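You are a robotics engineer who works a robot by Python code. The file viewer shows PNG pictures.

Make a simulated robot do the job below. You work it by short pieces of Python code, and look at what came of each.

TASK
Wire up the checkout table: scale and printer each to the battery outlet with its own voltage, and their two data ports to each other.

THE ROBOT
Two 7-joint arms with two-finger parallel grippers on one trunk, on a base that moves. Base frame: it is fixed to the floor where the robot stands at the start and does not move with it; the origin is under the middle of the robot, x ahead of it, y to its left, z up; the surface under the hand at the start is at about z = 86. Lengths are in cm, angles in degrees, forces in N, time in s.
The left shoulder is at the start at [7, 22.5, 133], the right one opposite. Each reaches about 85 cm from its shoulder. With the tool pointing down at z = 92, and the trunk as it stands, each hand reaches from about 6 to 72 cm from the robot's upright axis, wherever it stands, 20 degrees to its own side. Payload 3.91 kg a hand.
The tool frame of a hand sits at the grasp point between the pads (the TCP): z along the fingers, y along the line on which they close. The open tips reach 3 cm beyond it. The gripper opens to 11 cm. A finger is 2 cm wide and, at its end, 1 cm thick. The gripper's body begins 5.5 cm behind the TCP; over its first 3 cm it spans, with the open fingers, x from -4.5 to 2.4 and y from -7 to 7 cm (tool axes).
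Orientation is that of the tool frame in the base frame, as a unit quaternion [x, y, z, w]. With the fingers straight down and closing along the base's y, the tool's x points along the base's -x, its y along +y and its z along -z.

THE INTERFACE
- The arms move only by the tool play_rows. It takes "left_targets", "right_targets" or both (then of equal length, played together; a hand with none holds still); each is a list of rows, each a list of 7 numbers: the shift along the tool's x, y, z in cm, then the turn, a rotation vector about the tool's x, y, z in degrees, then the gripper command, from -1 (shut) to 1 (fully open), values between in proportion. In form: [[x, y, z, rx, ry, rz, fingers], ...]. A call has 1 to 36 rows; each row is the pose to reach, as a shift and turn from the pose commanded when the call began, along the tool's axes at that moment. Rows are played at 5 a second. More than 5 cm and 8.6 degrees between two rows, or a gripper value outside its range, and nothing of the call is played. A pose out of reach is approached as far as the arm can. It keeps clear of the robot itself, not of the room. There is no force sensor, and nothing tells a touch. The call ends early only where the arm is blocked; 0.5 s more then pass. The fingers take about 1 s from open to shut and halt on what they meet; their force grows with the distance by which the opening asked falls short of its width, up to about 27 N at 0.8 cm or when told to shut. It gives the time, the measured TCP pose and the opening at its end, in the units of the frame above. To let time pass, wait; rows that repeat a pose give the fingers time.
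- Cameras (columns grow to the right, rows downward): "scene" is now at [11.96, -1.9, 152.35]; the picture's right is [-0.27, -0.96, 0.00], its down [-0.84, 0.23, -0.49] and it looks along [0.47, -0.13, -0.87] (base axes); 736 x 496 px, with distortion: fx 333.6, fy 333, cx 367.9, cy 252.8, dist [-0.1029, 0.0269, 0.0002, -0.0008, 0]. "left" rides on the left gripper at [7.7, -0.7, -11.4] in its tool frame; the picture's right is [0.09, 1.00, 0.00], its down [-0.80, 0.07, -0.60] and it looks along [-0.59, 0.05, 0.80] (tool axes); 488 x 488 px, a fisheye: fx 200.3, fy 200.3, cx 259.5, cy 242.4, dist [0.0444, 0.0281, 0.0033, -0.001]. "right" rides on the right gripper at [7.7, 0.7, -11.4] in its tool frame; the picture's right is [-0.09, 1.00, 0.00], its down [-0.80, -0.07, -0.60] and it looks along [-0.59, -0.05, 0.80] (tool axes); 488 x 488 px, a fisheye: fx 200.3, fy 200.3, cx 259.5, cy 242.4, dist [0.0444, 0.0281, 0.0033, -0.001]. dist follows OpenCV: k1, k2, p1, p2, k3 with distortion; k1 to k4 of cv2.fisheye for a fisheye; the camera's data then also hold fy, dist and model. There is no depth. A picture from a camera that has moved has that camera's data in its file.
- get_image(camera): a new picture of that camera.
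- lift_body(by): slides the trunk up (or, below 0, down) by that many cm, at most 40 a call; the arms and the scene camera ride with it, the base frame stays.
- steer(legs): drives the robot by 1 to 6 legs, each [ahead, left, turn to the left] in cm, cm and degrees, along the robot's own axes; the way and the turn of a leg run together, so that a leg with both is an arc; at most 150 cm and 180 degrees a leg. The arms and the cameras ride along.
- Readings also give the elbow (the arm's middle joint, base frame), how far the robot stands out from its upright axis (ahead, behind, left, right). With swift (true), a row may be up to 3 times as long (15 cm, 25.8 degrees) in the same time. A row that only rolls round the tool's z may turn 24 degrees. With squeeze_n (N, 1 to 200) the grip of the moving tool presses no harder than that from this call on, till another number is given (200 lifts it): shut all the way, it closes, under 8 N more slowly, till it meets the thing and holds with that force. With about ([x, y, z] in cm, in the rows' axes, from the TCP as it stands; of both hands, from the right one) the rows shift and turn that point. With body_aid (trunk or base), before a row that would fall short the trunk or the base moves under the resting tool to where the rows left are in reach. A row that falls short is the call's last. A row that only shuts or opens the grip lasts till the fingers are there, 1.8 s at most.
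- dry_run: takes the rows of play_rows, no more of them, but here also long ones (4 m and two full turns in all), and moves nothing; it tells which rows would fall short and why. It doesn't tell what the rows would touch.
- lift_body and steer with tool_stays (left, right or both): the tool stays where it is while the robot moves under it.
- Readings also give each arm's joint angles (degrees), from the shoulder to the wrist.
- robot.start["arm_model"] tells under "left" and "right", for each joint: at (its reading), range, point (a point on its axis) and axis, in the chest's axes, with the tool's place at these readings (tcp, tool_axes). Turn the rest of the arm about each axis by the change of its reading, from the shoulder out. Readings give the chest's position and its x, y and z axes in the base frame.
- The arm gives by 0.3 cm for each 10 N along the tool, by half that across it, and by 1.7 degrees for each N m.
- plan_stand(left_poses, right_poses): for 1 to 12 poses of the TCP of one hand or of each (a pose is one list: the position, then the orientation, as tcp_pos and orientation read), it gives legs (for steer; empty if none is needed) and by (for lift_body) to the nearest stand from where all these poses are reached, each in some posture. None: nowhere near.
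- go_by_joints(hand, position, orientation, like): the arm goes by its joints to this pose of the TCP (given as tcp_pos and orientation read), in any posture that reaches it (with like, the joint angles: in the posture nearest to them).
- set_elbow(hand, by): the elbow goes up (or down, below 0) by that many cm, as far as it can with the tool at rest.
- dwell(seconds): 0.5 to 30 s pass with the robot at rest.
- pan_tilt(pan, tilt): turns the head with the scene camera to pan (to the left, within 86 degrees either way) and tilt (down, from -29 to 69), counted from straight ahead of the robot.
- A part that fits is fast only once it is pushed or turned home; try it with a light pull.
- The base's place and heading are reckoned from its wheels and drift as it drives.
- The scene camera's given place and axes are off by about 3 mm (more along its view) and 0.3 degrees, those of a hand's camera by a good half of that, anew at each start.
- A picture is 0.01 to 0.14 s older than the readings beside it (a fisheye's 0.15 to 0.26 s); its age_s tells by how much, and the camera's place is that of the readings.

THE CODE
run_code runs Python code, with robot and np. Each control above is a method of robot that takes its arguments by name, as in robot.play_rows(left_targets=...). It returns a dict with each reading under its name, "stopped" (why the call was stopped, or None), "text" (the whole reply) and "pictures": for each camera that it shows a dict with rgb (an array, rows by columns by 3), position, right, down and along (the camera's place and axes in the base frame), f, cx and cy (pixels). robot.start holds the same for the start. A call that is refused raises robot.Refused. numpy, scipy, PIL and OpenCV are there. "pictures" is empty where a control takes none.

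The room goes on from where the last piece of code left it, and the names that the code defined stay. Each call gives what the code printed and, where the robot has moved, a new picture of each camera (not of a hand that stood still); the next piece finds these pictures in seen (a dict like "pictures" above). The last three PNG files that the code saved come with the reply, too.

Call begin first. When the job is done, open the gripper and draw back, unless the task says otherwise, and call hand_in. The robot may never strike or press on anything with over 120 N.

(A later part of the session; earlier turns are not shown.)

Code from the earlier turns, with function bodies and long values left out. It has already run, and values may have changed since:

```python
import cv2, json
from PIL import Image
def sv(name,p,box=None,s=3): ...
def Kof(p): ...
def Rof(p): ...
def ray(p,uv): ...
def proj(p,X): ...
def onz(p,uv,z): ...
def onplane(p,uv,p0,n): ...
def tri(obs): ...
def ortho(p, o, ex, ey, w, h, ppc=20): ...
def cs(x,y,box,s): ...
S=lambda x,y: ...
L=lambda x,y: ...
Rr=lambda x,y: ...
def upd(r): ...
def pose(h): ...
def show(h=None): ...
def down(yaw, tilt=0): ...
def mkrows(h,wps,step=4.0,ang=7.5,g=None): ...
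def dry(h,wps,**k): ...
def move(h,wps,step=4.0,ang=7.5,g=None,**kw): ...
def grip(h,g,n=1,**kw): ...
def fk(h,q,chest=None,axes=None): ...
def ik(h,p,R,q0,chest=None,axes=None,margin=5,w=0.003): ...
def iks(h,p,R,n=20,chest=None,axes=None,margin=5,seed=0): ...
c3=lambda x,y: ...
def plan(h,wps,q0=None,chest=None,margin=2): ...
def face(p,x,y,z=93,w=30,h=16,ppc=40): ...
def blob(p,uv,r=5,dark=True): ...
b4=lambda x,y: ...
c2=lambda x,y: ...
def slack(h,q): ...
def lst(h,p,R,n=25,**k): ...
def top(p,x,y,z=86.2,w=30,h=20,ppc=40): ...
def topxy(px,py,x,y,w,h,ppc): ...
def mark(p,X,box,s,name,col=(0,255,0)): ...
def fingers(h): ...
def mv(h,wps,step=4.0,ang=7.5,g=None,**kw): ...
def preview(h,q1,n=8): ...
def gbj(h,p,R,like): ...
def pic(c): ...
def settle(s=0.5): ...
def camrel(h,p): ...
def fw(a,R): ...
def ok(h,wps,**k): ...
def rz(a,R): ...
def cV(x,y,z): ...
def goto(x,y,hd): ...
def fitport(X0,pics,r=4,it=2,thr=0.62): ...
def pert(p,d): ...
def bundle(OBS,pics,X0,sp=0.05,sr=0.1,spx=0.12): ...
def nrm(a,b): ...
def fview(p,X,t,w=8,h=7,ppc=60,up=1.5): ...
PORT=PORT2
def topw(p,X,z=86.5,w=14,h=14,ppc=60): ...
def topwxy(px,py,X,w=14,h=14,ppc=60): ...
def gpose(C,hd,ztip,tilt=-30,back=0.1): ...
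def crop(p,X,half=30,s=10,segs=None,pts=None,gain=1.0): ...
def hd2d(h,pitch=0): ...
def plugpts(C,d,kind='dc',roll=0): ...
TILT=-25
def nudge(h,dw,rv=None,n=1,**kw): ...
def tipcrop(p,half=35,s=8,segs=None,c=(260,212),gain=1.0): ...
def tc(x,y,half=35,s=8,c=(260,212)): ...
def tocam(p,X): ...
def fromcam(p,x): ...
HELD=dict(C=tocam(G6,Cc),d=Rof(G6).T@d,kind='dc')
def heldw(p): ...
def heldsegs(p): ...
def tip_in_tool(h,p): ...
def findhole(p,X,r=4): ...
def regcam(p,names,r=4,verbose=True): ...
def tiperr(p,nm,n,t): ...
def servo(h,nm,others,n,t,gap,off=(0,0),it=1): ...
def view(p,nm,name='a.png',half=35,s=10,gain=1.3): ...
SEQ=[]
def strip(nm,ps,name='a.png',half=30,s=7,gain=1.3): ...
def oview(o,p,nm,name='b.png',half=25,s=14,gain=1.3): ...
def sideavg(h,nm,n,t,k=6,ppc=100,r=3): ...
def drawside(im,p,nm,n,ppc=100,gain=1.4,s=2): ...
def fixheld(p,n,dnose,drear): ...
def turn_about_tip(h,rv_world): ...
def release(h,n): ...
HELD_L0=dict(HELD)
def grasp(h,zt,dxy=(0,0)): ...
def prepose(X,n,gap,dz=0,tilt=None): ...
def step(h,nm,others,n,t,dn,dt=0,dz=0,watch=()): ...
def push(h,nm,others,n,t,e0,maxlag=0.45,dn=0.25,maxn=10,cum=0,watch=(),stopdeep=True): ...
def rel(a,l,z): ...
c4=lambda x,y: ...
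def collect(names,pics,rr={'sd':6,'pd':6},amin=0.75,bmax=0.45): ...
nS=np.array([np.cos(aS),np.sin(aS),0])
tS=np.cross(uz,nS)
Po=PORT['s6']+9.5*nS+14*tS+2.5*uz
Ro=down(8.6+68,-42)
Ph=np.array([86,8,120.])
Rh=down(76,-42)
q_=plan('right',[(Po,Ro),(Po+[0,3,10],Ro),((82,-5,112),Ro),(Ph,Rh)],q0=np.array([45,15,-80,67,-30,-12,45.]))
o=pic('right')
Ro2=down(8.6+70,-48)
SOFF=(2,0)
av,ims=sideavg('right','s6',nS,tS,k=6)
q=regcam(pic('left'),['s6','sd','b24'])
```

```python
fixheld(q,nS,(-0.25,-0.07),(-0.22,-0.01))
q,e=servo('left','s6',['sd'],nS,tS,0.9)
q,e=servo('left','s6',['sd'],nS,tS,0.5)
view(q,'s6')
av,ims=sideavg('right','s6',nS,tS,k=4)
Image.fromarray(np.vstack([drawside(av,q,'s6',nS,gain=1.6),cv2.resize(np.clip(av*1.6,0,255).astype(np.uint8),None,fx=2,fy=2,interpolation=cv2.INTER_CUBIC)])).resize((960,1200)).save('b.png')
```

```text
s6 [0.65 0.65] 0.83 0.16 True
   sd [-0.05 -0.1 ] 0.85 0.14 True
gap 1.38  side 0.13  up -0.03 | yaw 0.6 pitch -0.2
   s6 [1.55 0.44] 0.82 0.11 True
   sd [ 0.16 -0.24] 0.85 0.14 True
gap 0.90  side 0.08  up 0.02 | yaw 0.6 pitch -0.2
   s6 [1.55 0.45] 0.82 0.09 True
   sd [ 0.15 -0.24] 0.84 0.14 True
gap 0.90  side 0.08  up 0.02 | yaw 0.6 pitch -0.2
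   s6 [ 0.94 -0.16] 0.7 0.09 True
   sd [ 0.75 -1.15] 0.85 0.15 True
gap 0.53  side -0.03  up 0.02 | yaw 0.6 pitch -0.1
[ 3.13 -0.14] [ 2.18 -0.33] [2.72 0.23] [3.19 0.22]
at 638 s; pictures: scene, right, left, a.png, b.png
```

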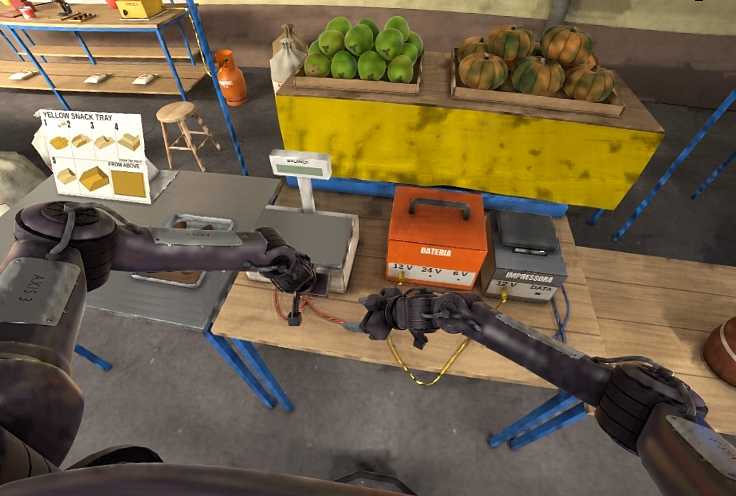

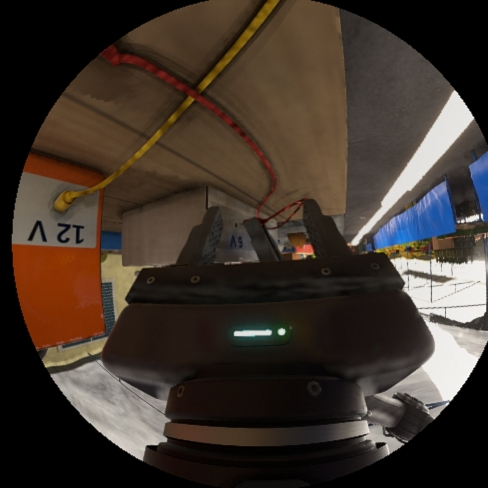

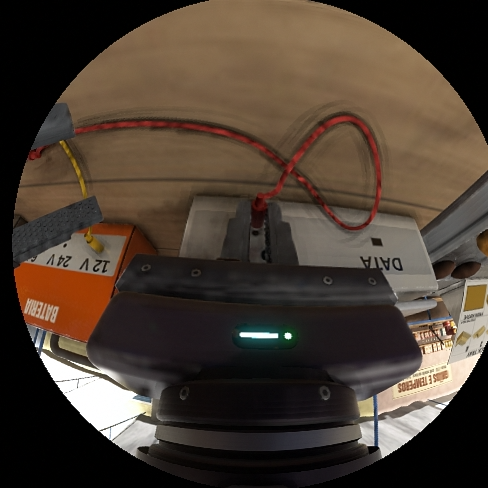

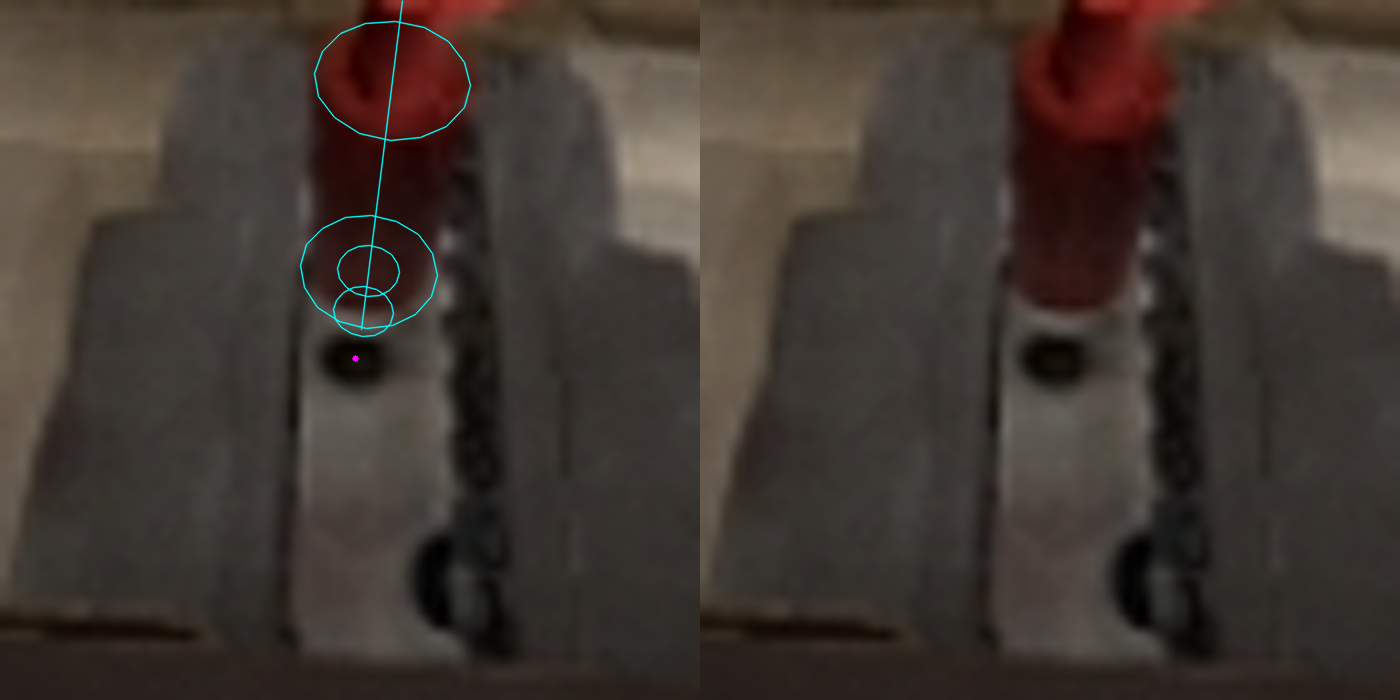

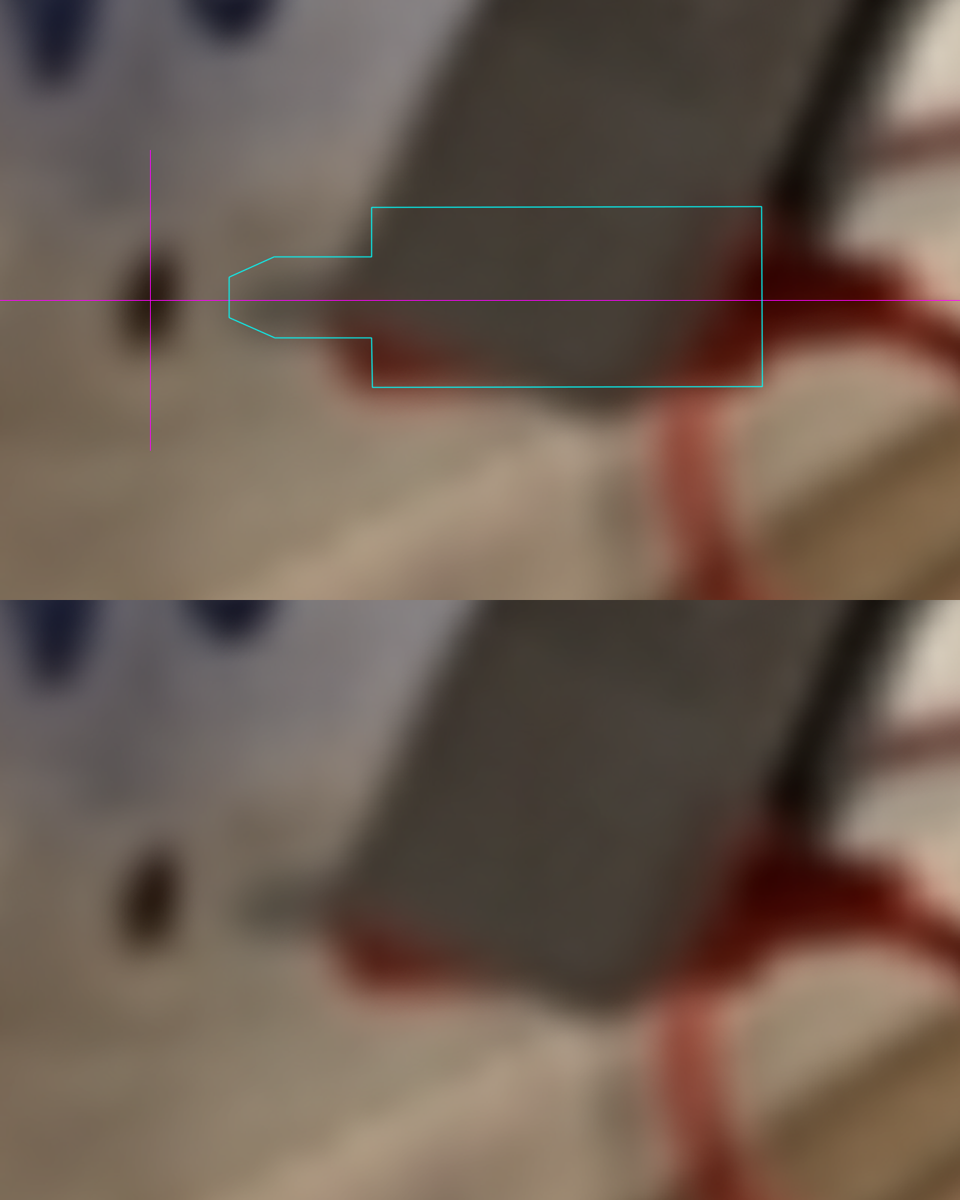

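```python
SEQ.clear()
q,e0=step('left','s6',['sd'],nS,tS,0.2,0.02,0.02)
cum=push('left','s6',['sd'],nS,tS,e0,maxlag=0.45,dn=0.25,maxn=6)
o=pic('right'); oview(o,SEQ[-1],'s6',half=22,s=14,gain=1.6); strip('s6',SEQ[-3:])
```

```text
gap 0.34  side 0.02  up 0.06 | yaw 0.5 pitch -0.0
     resid {'sd': array([-0., -0.])} [124.45, -7.52, 142.13]
gap -0.04  side -0.03  up 0.12 | yaw 0.4 pitch -0.1
     resid {'sd': array([ 0., -0.])} [124.45, -7.52, 142.13]
     cum 0.25 lag -0.14 [ 72.08 -38.15  93.2 ] 1.12
gap -0.24  side -0.08  up 0.09 | yaw 0.5 pitch 0.0
     resid {'sd': array([ 0., -0.])} [124.47, -7.52, 142.13]
     cum 0.50 lag -0.09 [ 71.94 -38.11  93.1 ] 1.12
gap -0.31  side -0.01  up 0.12 | yaw 0.5 pitch -0.2
     resid {'sd': array([-0., -0.])} [124.6, -7.53, 142.06]
     cum 0.75 lag 0.10 [ 71.65 -38.21  93.05] 1.12
gap -0.49  side -0.11  up 0.05 | yaw 0.6 pitch -0.4
     resid {'sd': array([ 0., -0.])} [124.47, -7.36, 142.25]
     cum 1.00 lag 0.16 [ 71.61 -38.31  93.08] 1.12
gap -0.59  side -0.06  up 0.08 | yaw 0.6 pitch -0.6
     resid {'sd': array([ 0., -0.])} [124.62, -7.33, 142.05]
     cum 1.25 lag 0.32 [ 71.44 -38.24  93.11] 1.12
gap -0.71  side -0.09  up 0.05 | yaw 0.7 pitch -0.6
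     resid {'sd': array([ 0., -0.])} [124.64, -7.47, 142.17]
     cum 1.50 lag 0.44 [ 71.43 -38.21  93.16] 1.12
at 645 s; pictures: scene, left, b.png, a.png
```

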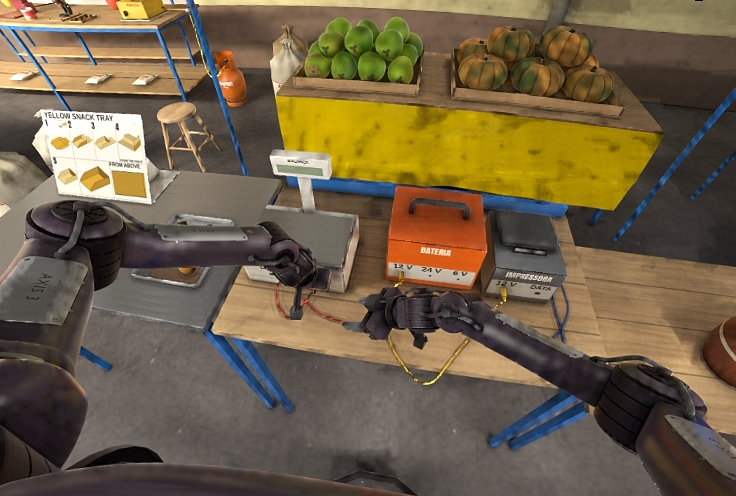

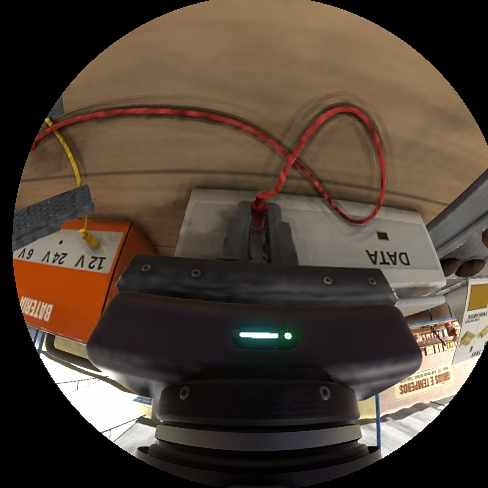

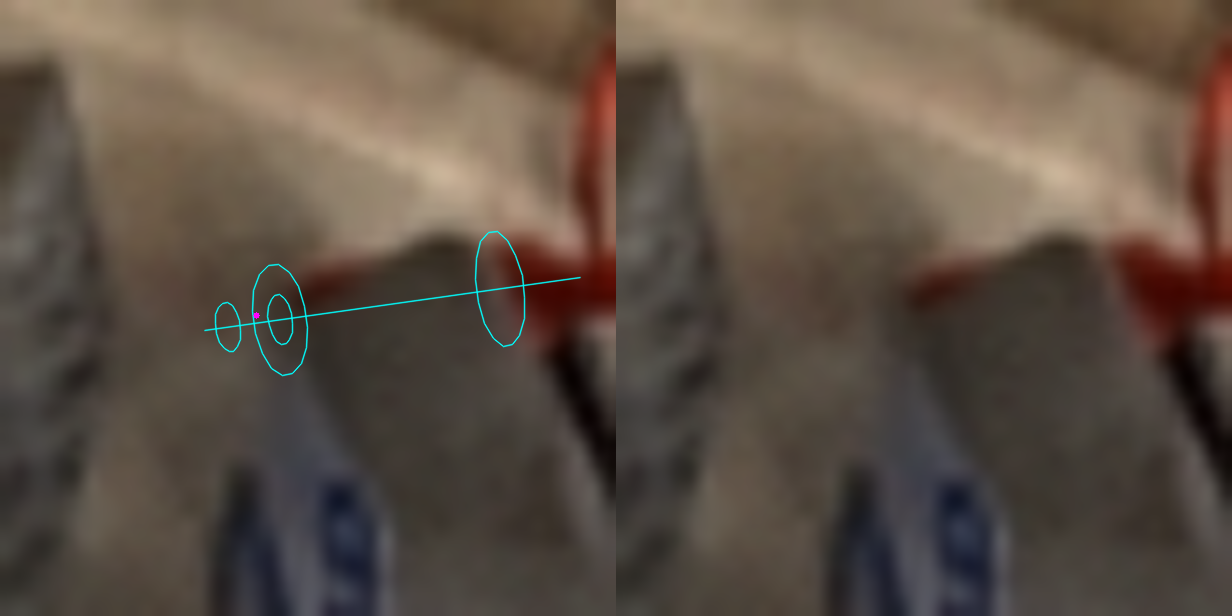

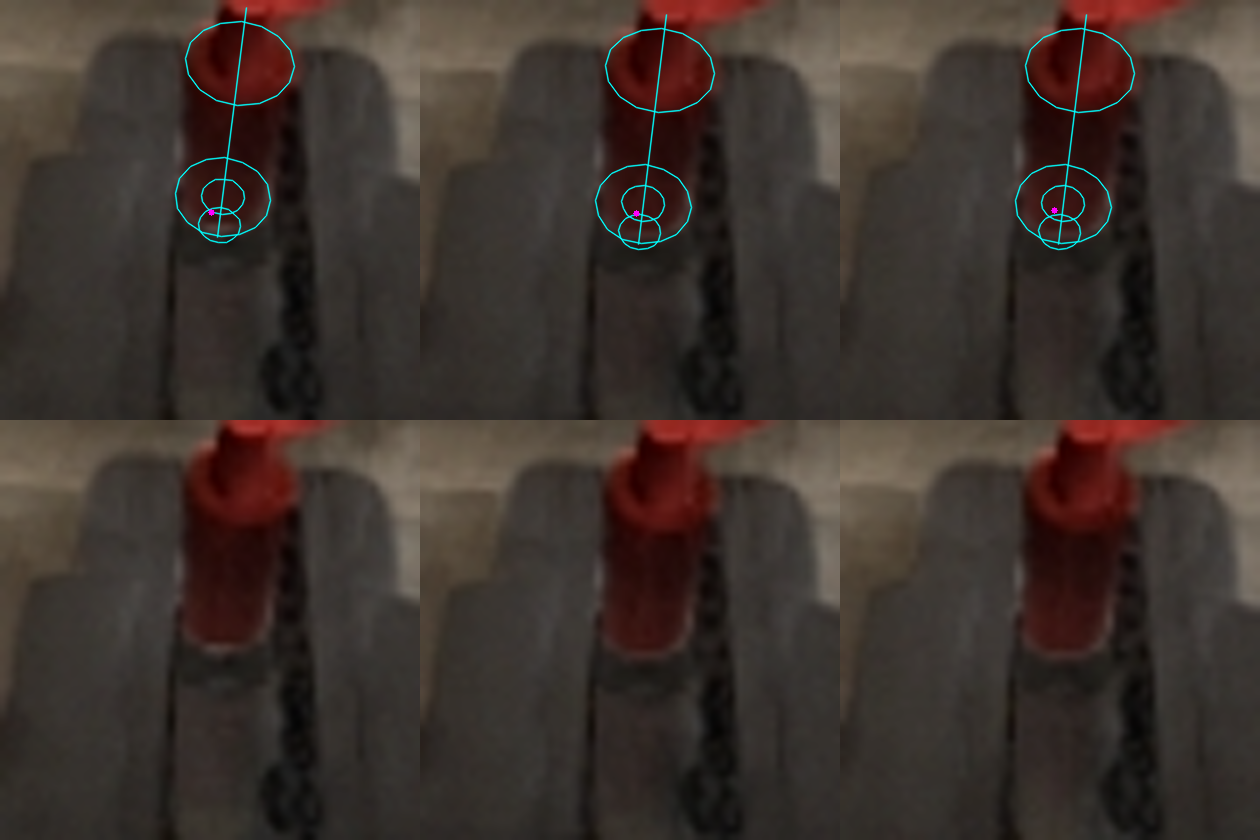

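```python
cum=push('left','s6',['sd'],nS,tS,e0,maxlag=0.7,dn=0.2,maxn=3,cum=cum,stopdeep=False,watch=('b24',))
o=pic('right'); oview(o,SEQ[-1],'s6',half=22,s=14,gain=1.6); strip('s6',SEQ[-3:])
```

```text
gap -0.75  side -0.07  up 0.07 | yaw 0.7 pitch -0.8
     resid {'sd': array([ 0., -0.]), 'b24': array([-0. ,  0.4])} [124.76, -7.33, 142.14]
     cum 1.70 lag 0.61 [ 71.31 -38.28  93.14] 1.12
gap -1.16  side -0.09  up 0.06 | yaw 0.6 pitch -0.6
     resid {'sd': array([-0., -0.]), 'b24': array([0.2, 0.8])} [124.68, -7.44, 142.25]
     cum 1.90 lag 0.40 [ 70.95 -38.41  93.13] 1.12
gap -1.18  side -0.10  up 0.04 | yaw 0.6 pitch -0.7
     resid {'sd': array([ 0., -0.]), 'b24': array([0.5, 0.6])} [124.86, -7.35, 142.21]
     cum 2.10 lag 0.58 [ 70.94 -38.41  93.14] 1.12
at 648 s; pictures: scene, left, b.png, a.png
```

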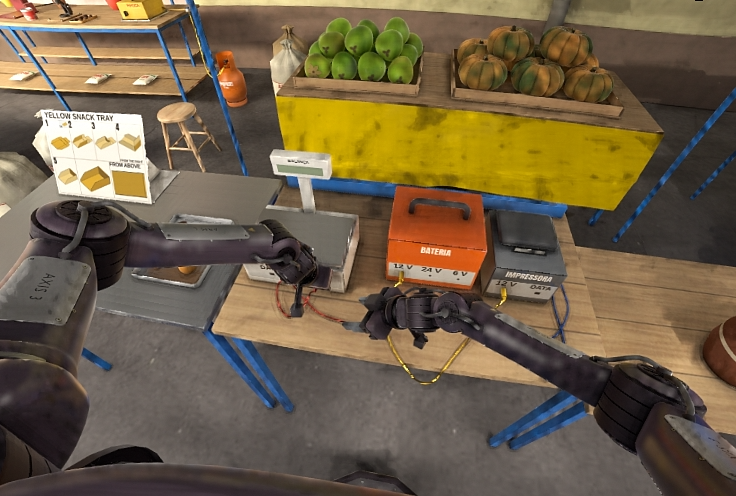

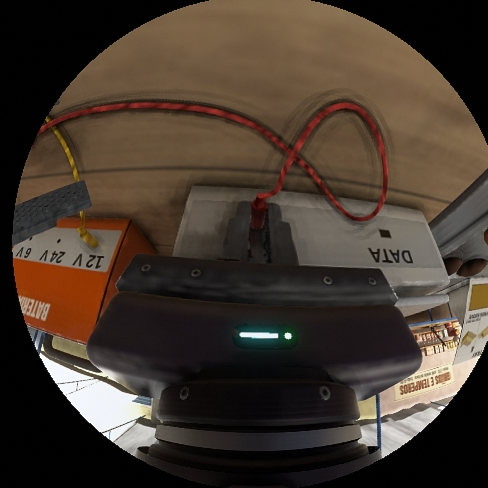

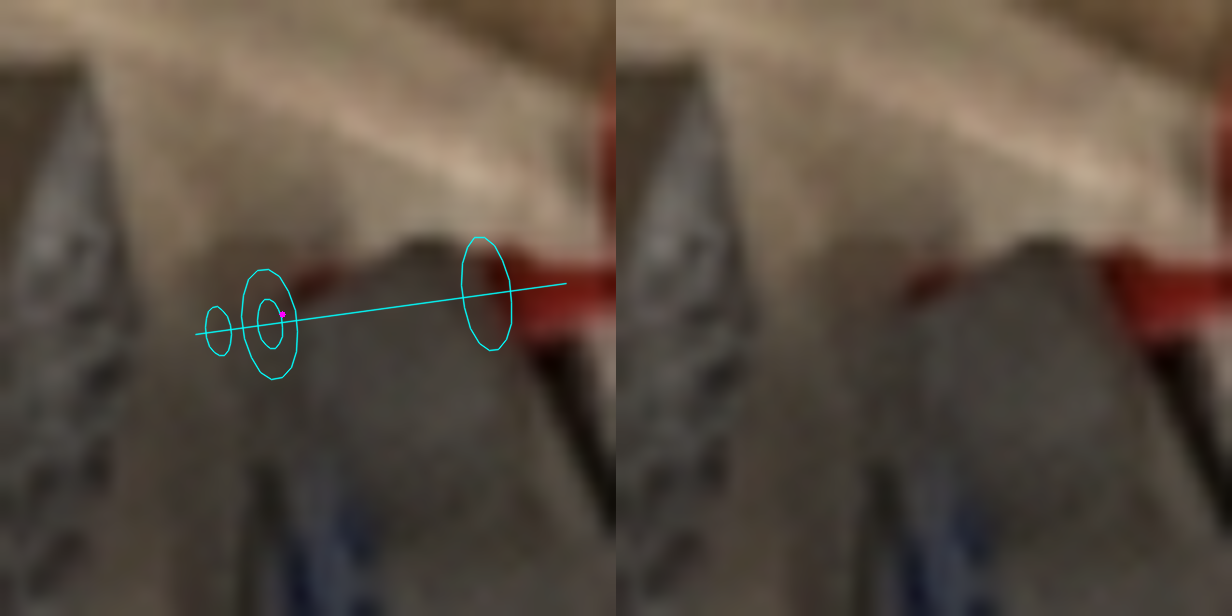

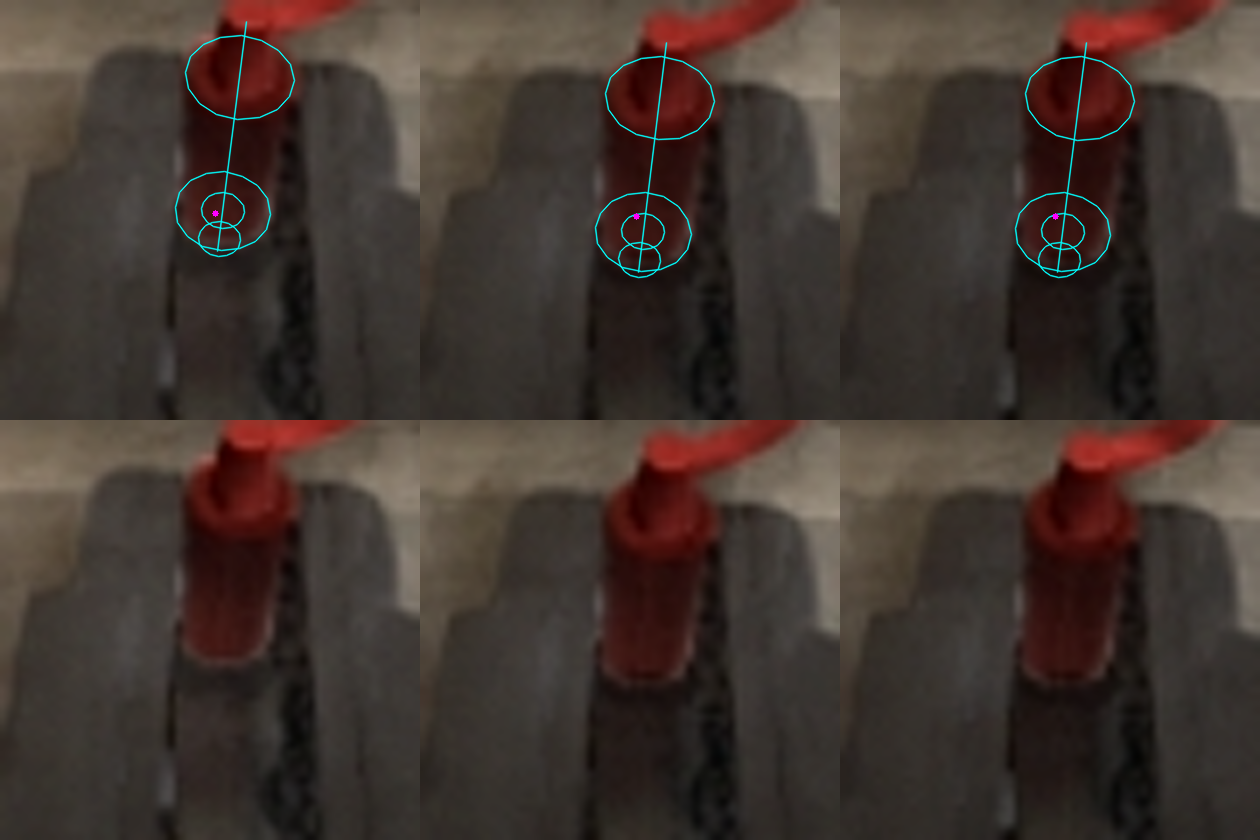

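```python
q,e=step('left','s6',['sd'],nS,tS,-0.6)
q,e=step('left','s6',['sd'],nS,tS,-0.25)
q,e=step('left','s6',['sd'],nS,tS,0.3)
release('left',nS)
q=pic('left'); o=pic('right')
Image.fromarray(np.hstack([crop(q,PORT['s6'],40,8,gain=1.4),crop(o,PORT['s6']+nS*1.5,40,8,gain=1.6)])).save('a.png')
```

```text
gap -1.16  side -0.11  up 0.03 | yaw 0.6 pitch -0.2
     resid {'sd': array([ 0. , -0.1])} [124.43, -7.49, 142.13]
gap -1.18  side -0.09  up 0.04 | yaw 0.4 pitch 0.2
     resid {'sd': array([-0., -0.])} [124.37, -7.48, 142.23]
gap -1.14  side -0.07  up 0.07 | yaw 0.5 pitch -0.2
     resid {'sd': array([-0., -0.])} [124.55, -7.42, 142.16]
at 654 s; pictures: scene, left, a.png
```

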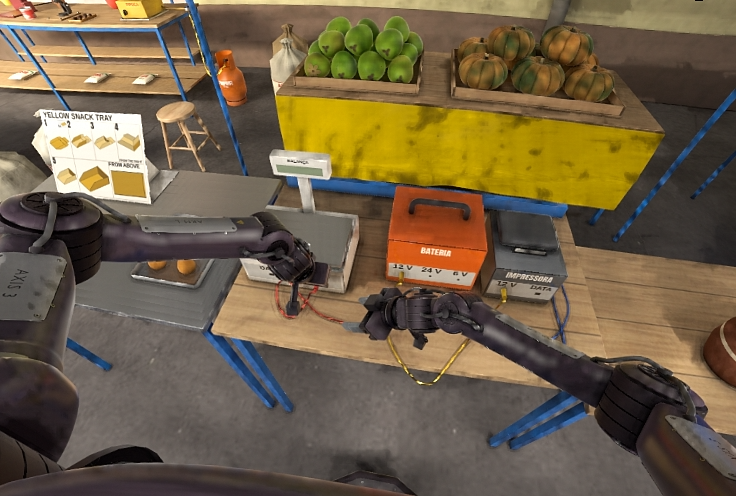

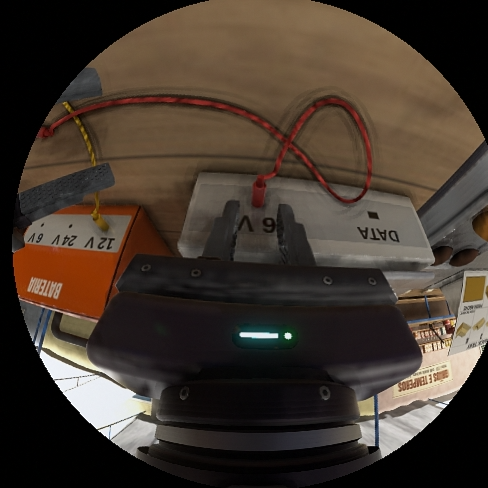

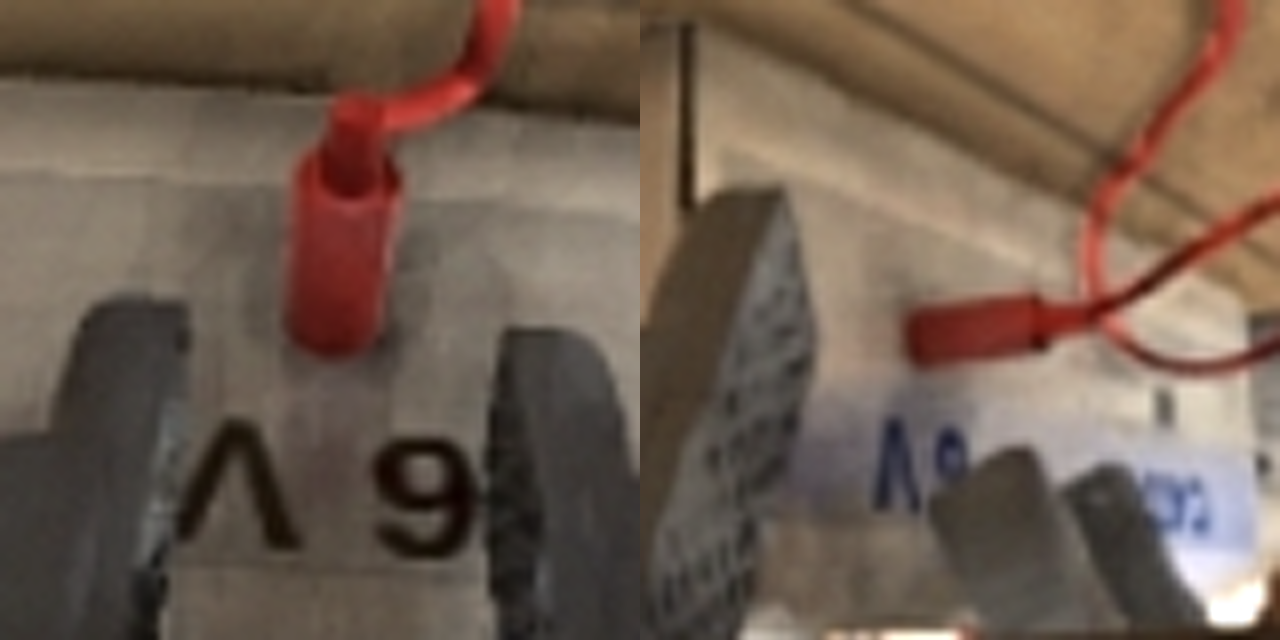

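```python
mv('right',[(Po+[0,3,12],Ro2),((84,6,116),down(76,-35))],step=3.5); 
mv('left',[((76,-38,104),None),((84,-30,114),down(-20,-25))],step=3.5); settle()
show('left'); show('right')
p=pic('scene'); sv('s.png',p,(230,220,600,420),4)
for c in [(111,14),(112,8),(113,2)]:
    ch=np.array([c[0]-0.6,c[1]-0.2,135.])
    print(c)
    Tg,Rg=gpose((70,-11),100,86.4,TILT,0.05)
    Pi,Ri=prepose(PORT['b6'],nS,-1,0,-24)
    plan('left',[(Tg+[0,0,15],Rg),(Tg,Rg),(Tg+[0,0,6],down(-40,-25)),(Pi+nS*6,Ri),(Pi,Ri)],chest=ch)
```

```text
left [ 83.89 -29.98 113.84] x [ 0.85 -0.31 -0.42] z [-0.4   0.14 -0.91] w 3.0 q [100.3, 61.0, -110.3, 128.7, -57.8, -18.4, 124.5] elb [109.27, -57.67, 144.07]
base [125.24, -7.11, -172.0] chest [124.65, -7.25, 142.0] out [46.9, 26.5, 54.8, 59.2] t 661.2
right [ 84.09   5.91 115.92] x [ 0.2   0.79 -0.57] z [-0.14 -0.56 -0.82] w 6.59 q [52.9, 84.5, -61.0, 132.6, -53.6, 5.1, 68.3] elb [106.65, 42.74, 139.74]
base [125.24, -7.11, -172.0] chest [124.65, -7.25, 142.0] out [46.9, 26.5, 54.8, 59.2] t 661.2
(111, 14)
[ 70.23 -12.3  104.12] [ 101.   63. -117.  111.  -53.   15.   51.] 0.0 elb [ 95.86 -37.28 137.14] j5 [ 73.45 -21.84 128.42] j6 [ 71.61 -20.2  121.34]
[ 70.23 -12.3   89.12] [  82.   53. -122.   95.  -35.   10.   43.] 0.0 elb [ 91.44 -34.83 131.17] j5 [ 72.9  -22.24 113.44] j6 [ 71.61 -20.21 106.34]
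[ 70.23 -12.3   95.12] [  84.   64. -116.  114.  -36.  -13.   82.] 0.0 elb [ 96.57 -37.53 132.55] j5 [ 77.85 -20.83 118.88] j6 [ 76.37 -17.47 112.34]
[64.93 -2.48 93.1 ] [  73.   32. -103.  101.  -59.  -40.  152.] 0.0 elb [ 84.47 -27.42 126.84] j5 [ 71.39  -3.83 117.43] j6 [ 72.57  -1.34 110.46]
[59.   -3.38 93.1 ] [  74.   29. -102.   89.  -56.  -34.  144.] 0.0 elb [ 83.13 -25.79 127.29] j5 [ 66.49  -4.71 117.53] j6 [ 66.63  -2.23 110.46]
(112, 8)
[ 70.23 -12.3  104.12] [ 100.   54. -116.  112.  -50.   12.   60.] 0.0 elb [ 92.77 -41.21 137.41] j5 [ 73.35 -22.34 128.31] j6 [ 71.61 -20.2  121.34]
[ 70.23 -12.3   89.12] [  81.   45. -122.   96.  -34.    6.   51.] 0.0 elb [ 89.21 -38.4  130.59] j5 [ 72.7  -22.73 113.31] j6 [ 71.61 -20.21 106.34]
[ 70.23 -12.3   95.12] [  83.   54. -115.  114.  -37.  -18.   91.] 0.0 elb [ 92.89 -41.19 131.78] j5 [ 77.19 -21.14 118.83] j6 [ 76.37 -17.47 112.34]
[64.93 -2.48 93.1 ] [  72.   21. -101.   94.  -64.  -40.  158.] 0.0 elb [ 82.54 -28.21 125.83] j5 [ 71.06  -3.41 117.5 ] j6 [ 72.57  -1.33 110.46]
[59.   -3.38 93.1 ] [  74.   18. -101.   82.  -60.  -34.  149.] 0.0 elb [ 81.65 -26.81 126.54] j5 [ 66.21  -4.5  117.59] j6 [ 66.63  -2.23 110.46]
(113, 2)
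[ 70.23 -12.3  104.12] [  98.   44. -114.  110.  -48.    9.   68.] 0.0 elb [ 89.6  -44.18 137.47] j5 [ 73.17 -22.7  128.23] j6 [ 71.61 -20.2  121.34]
[ 70.23 -12.3   89.12] [  81.   36. -121.   94.  -33.    3.   58.] 0.0 elb [ 86.99 -41.13 129.93] j5 [ 72.48 -23.05 113.22] j6 [ 71.61 -20.21 106.34]
[ 70.23 -12.3   95.12] [  82.   43. -113.  111.  -40.  -22.   99.] 0.0 elb [ 89.35 -43.72 130.9 ] j5 [ 76.58 -21.18 118.85] j6 [ 76.37 -17.47 112.34]
[64.93 -2.48 93.1 ] [  71.   10. -100.   85.  -67.  -40.  161.] 0.0 elb [ 81.73 -28.55 125.01] j5 [ 70.95  -3.17 117.54] j6 [ 72.57  -1.33 110.46]
[59.   -3.38 93.1 ] [  73.    7. -100.   73.  -62.  -34.  151.] 0.0 elb [ 81.12 -27.22 125.92] j5 [ 66.12  -4.37 117.62] j6 [ 66.63  -2.23 110.46]
at 661 s; pictures: scene, right, left, s.png
```

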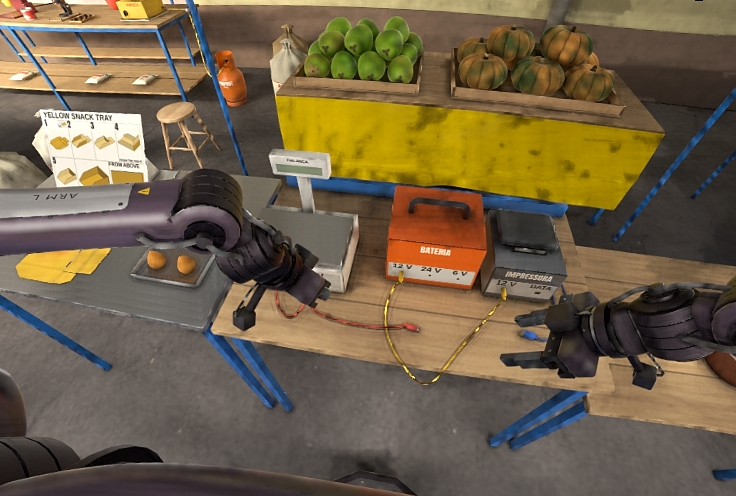

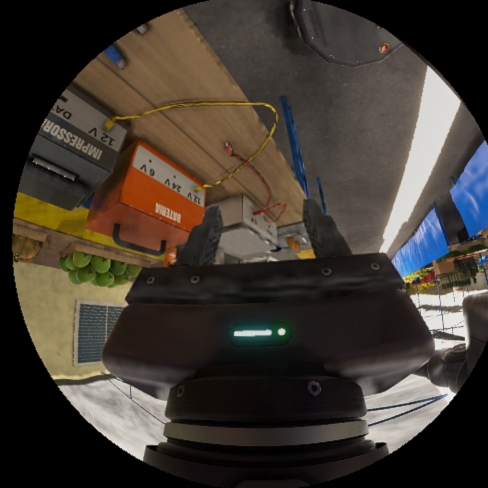

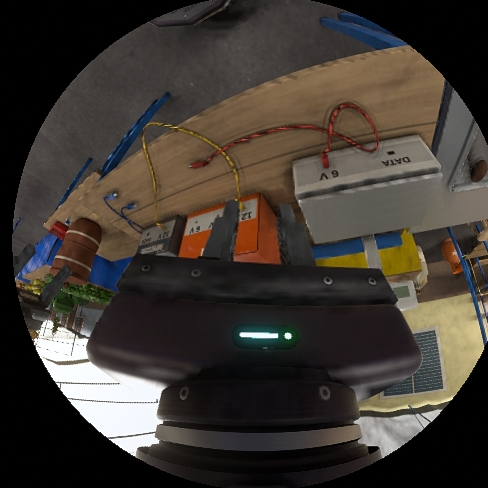

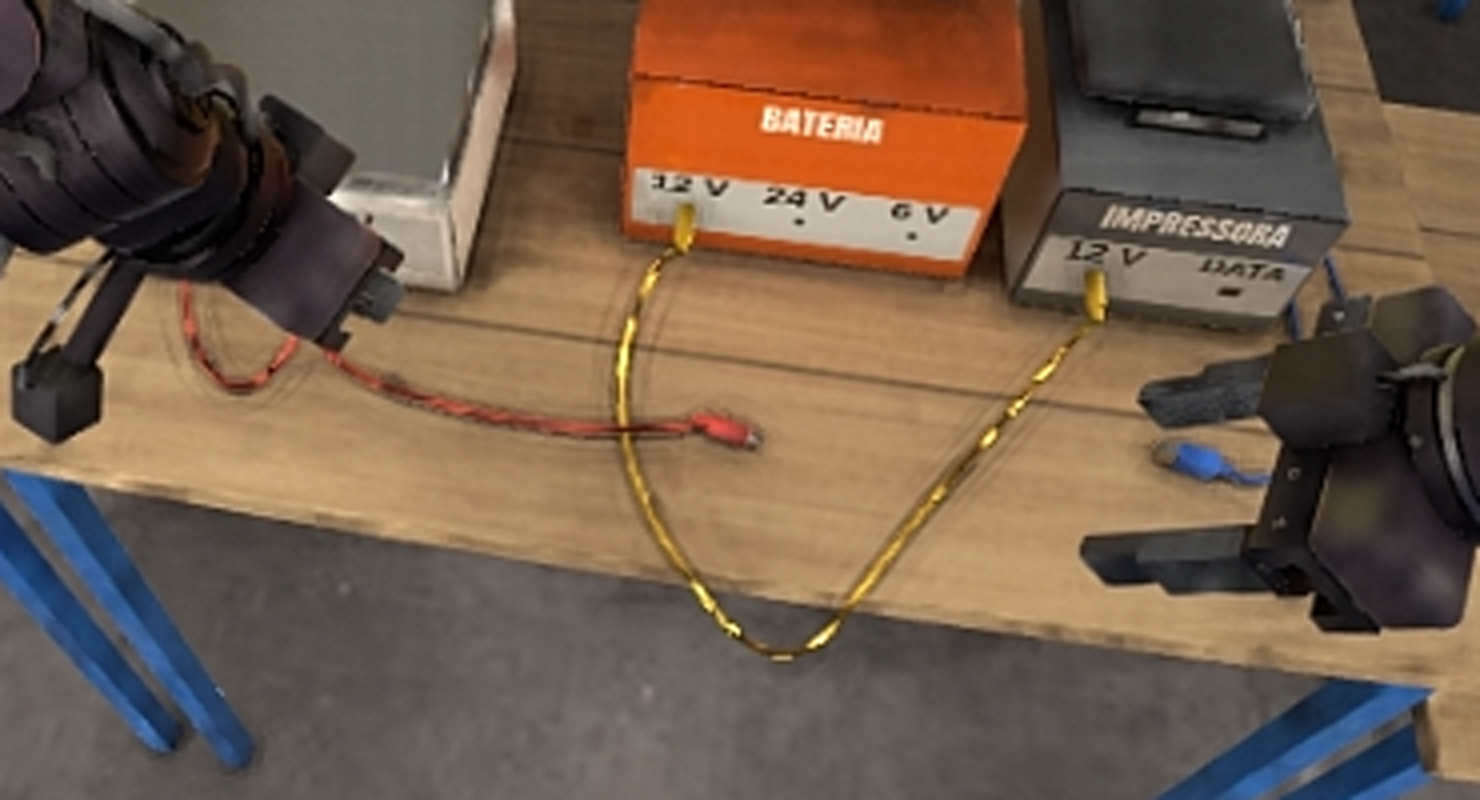

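```python
nudge('right',[4,0,6],n=2); 
goto(111,14,-172); upd(robot.lift_body(by=-6)); settle(); show('left'); show('right')
Tg,Rg=gpose((70,-11),85,86.4,TILT,0.05)
mv('left',[(Tg+[0,0,12],Rg)],step=3.5); settle(); show('left')
A1=pic('left'); p=pic('scene')
Image.fromarray(topw(A1,(70,-11),86.55,14,14,60)).save('a.png')
```

```text
left [ 69.91  -9.29 107.78] x [ 0.85 -0.31 -0.42] z [-0.4   0.14 -0.91] w 3.0 q [99.9, 61.2, -110.3, 128.5, -57.3, -18.5, 124.0] elb [95.18, -36.94, 138.26]
base [111.17, 13.52, -171.8] chest [110.53, 13.6, 136.22] out [46.9, 26.5, 54.8, 59.5] t 667.0
right [ 74.2   26.86 116.01] x [ 0.2   0.79 -0.57] z [-0.14 -0.56 -0.82] w 6.59 q [57.7, 92.9, -53.7, 143.7, -56.7, 12.6, 78.8] elb [95.66, 64.54, 136.89]
base [111.17, 13.52, -171.8] chest [110.53, 13.6, 136.22] out [46.9, 26.5, 54.8, 59.5] t 667.0
left [ 69.85 -12.37 101.32] x [-0.08 -0.9  -0.42] z [ 0.04  0.42 -0.91] w 3.0 q [98.2, 55.6, -120.9, 103.0, -51.2, 20.0, 35.0] elb [92.5, -35.89, 137.83]
base [111.17, 13.52, -171.8] chest [110.54, 13.46, 136.19] out [51.8, 26.5, 54.1, 59.4] t 670.0
at 670 s; pictures: scene, right, left, a.png
```

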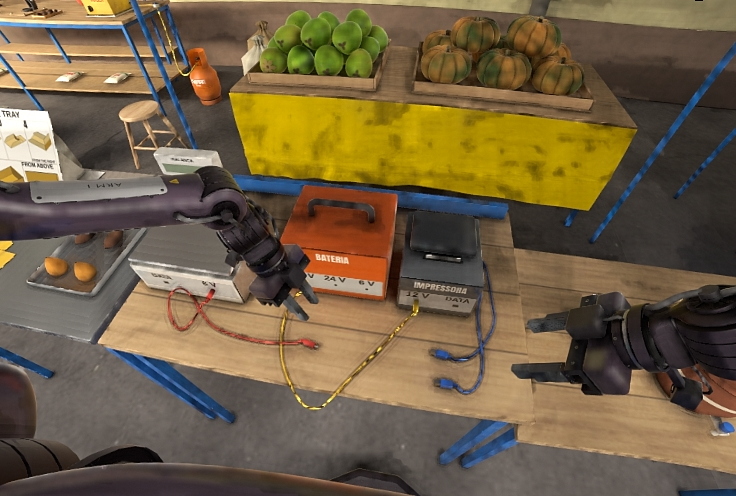

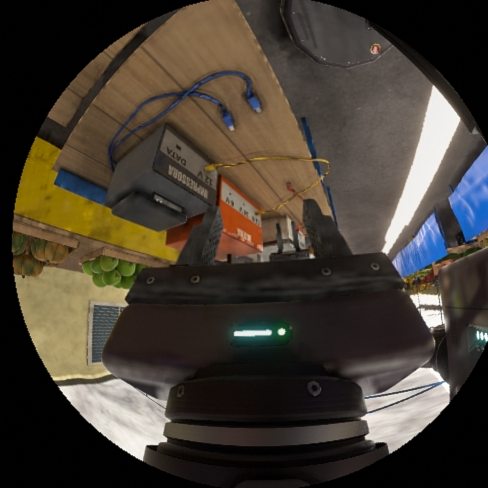

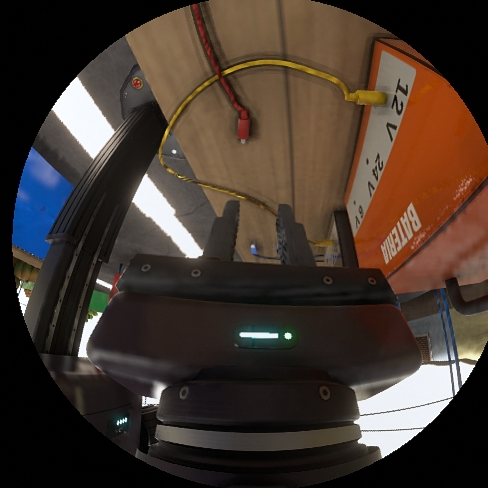

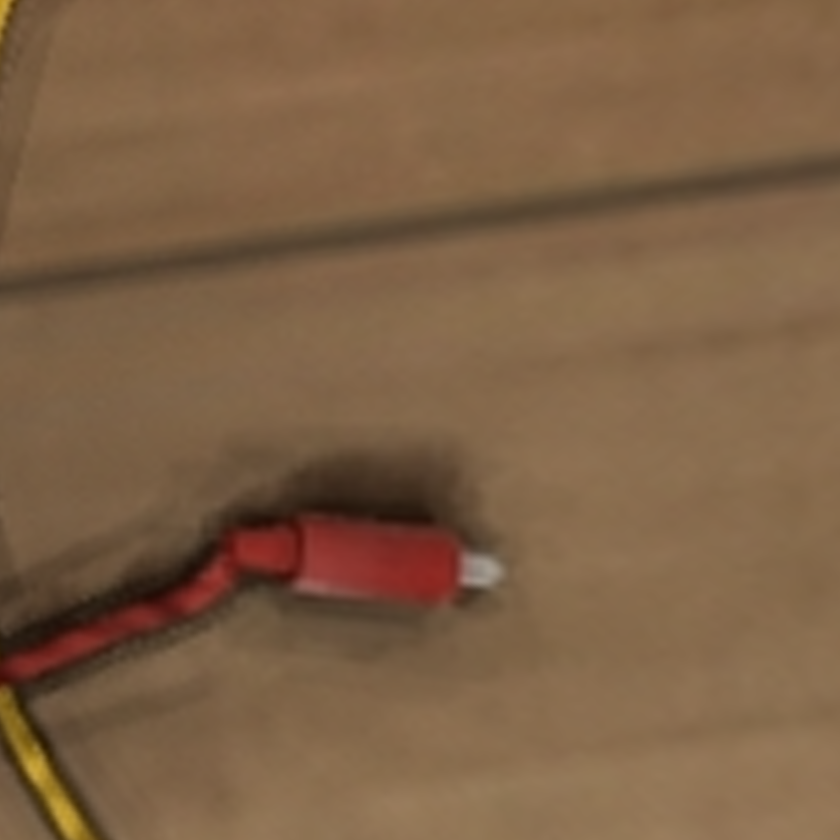

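```python
C=np.array([72.33,-11.72,86.55]); hd=84
Tg,Rg=gpose(C,hd,86.4,TILT,0.05)
mv('left',[(Tg+[0,0,4],Rg)],step=2.5); settle(); show('left')
A2=pic('left'); segs=plugpts(C,hd2d(hd),'dc')
Image.fromarray(np.hstack([crop(A1,C,28,12,segs,gain=1.2),crop(A2,C,28,12,segs,gain=1.2)])).save('a.png')
```

```text
left [ 72.21 -12.9   93.07] x [-0.09 -0.9  -0.42] z [ 0.04  0.42 -0.91] w 3.0 q [87.2, 54.3, -123.2, 98.4, -42.8, 15.5, 29.6] elb [91.94, -35.35, 134.09]
base [111.17, 13.52, -171.8] chest [110.47, 13.61, 136.22] out [49.6, 26.5, 53.7, 59.4] t 672.3
at 672 s; pictures: scene, left, a.png
```

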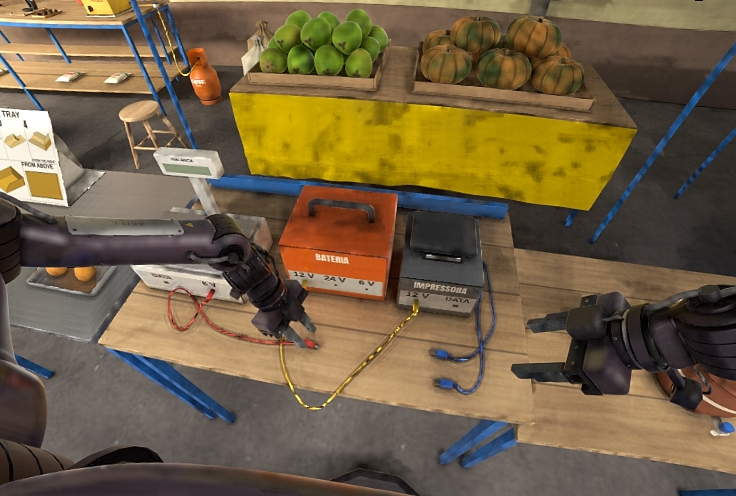

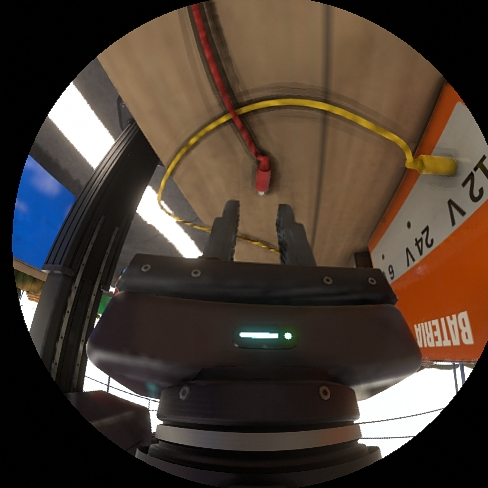

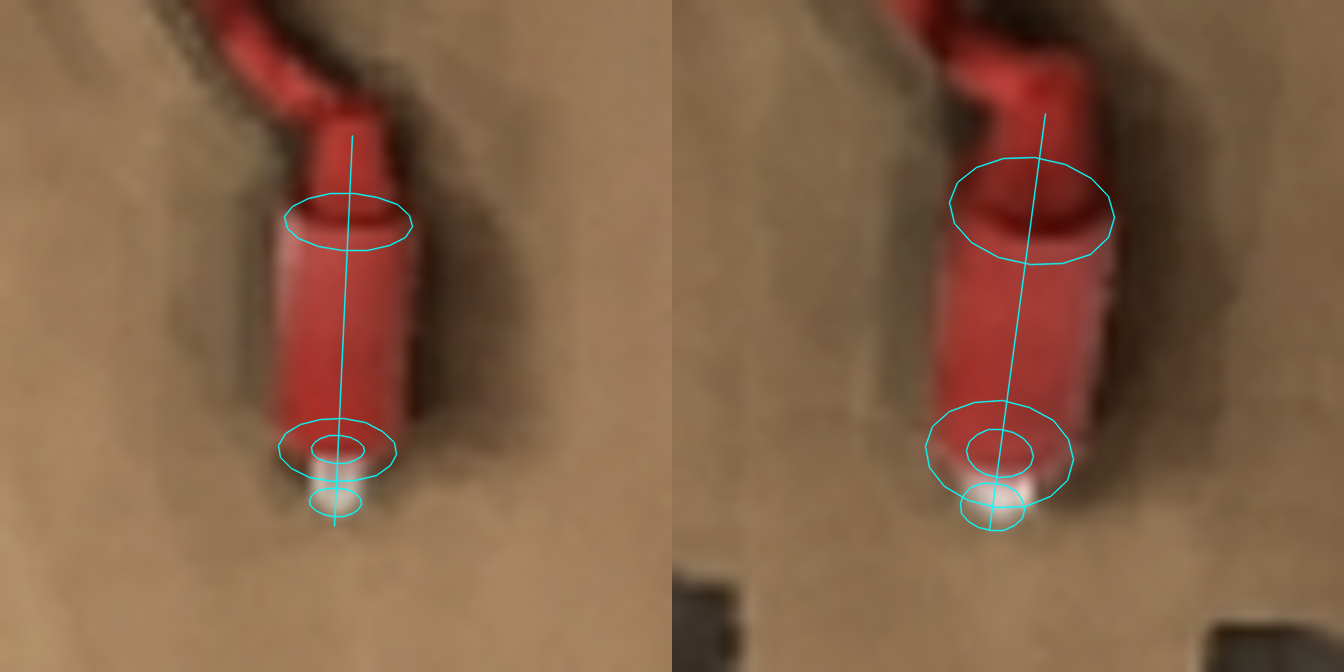

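```python
C=C-0.22*hd2d(hd); Tg,Rg=gpose(C,hd,86.4,TILT,0.05)
d=Tg-pose('left')[0]; print(d)
Ga,Gb=grasp('left',89.05,d[:2])
HELD.update({k:(v.copy() if hasattr(v,'copy') else v) for k,v in HELD_L0.items()})
Image.fromarray(np.hstack([tipcrop(Ga,30,10,heldsegs(Ga),gain=1.5),tipcrop(Gb,30,10,heldsegs(Gb),gain=1.5)])).save('a.png')
```

```text
[-0.04 -0.35 -3.95]
z 89.38
z 89.13
left [ 72.06 -13.29  89.13] x [-0.09 -0.9  -0.42] z [ 0.04  0.42 -0.91] w 1.13 q [82.0, 50.8, -124.2, 92.5, -38.3, 15.5, 27.7] elb [90.78, -34.53, 132.17]
base [111.17, 13.52, -171.8] chest [110.48, 13.61, 136.25] out [49.7, 26.5, 52.6, 59.4] t 676.7
1.13
at 678 s; pictures: scene, left, a.png
```

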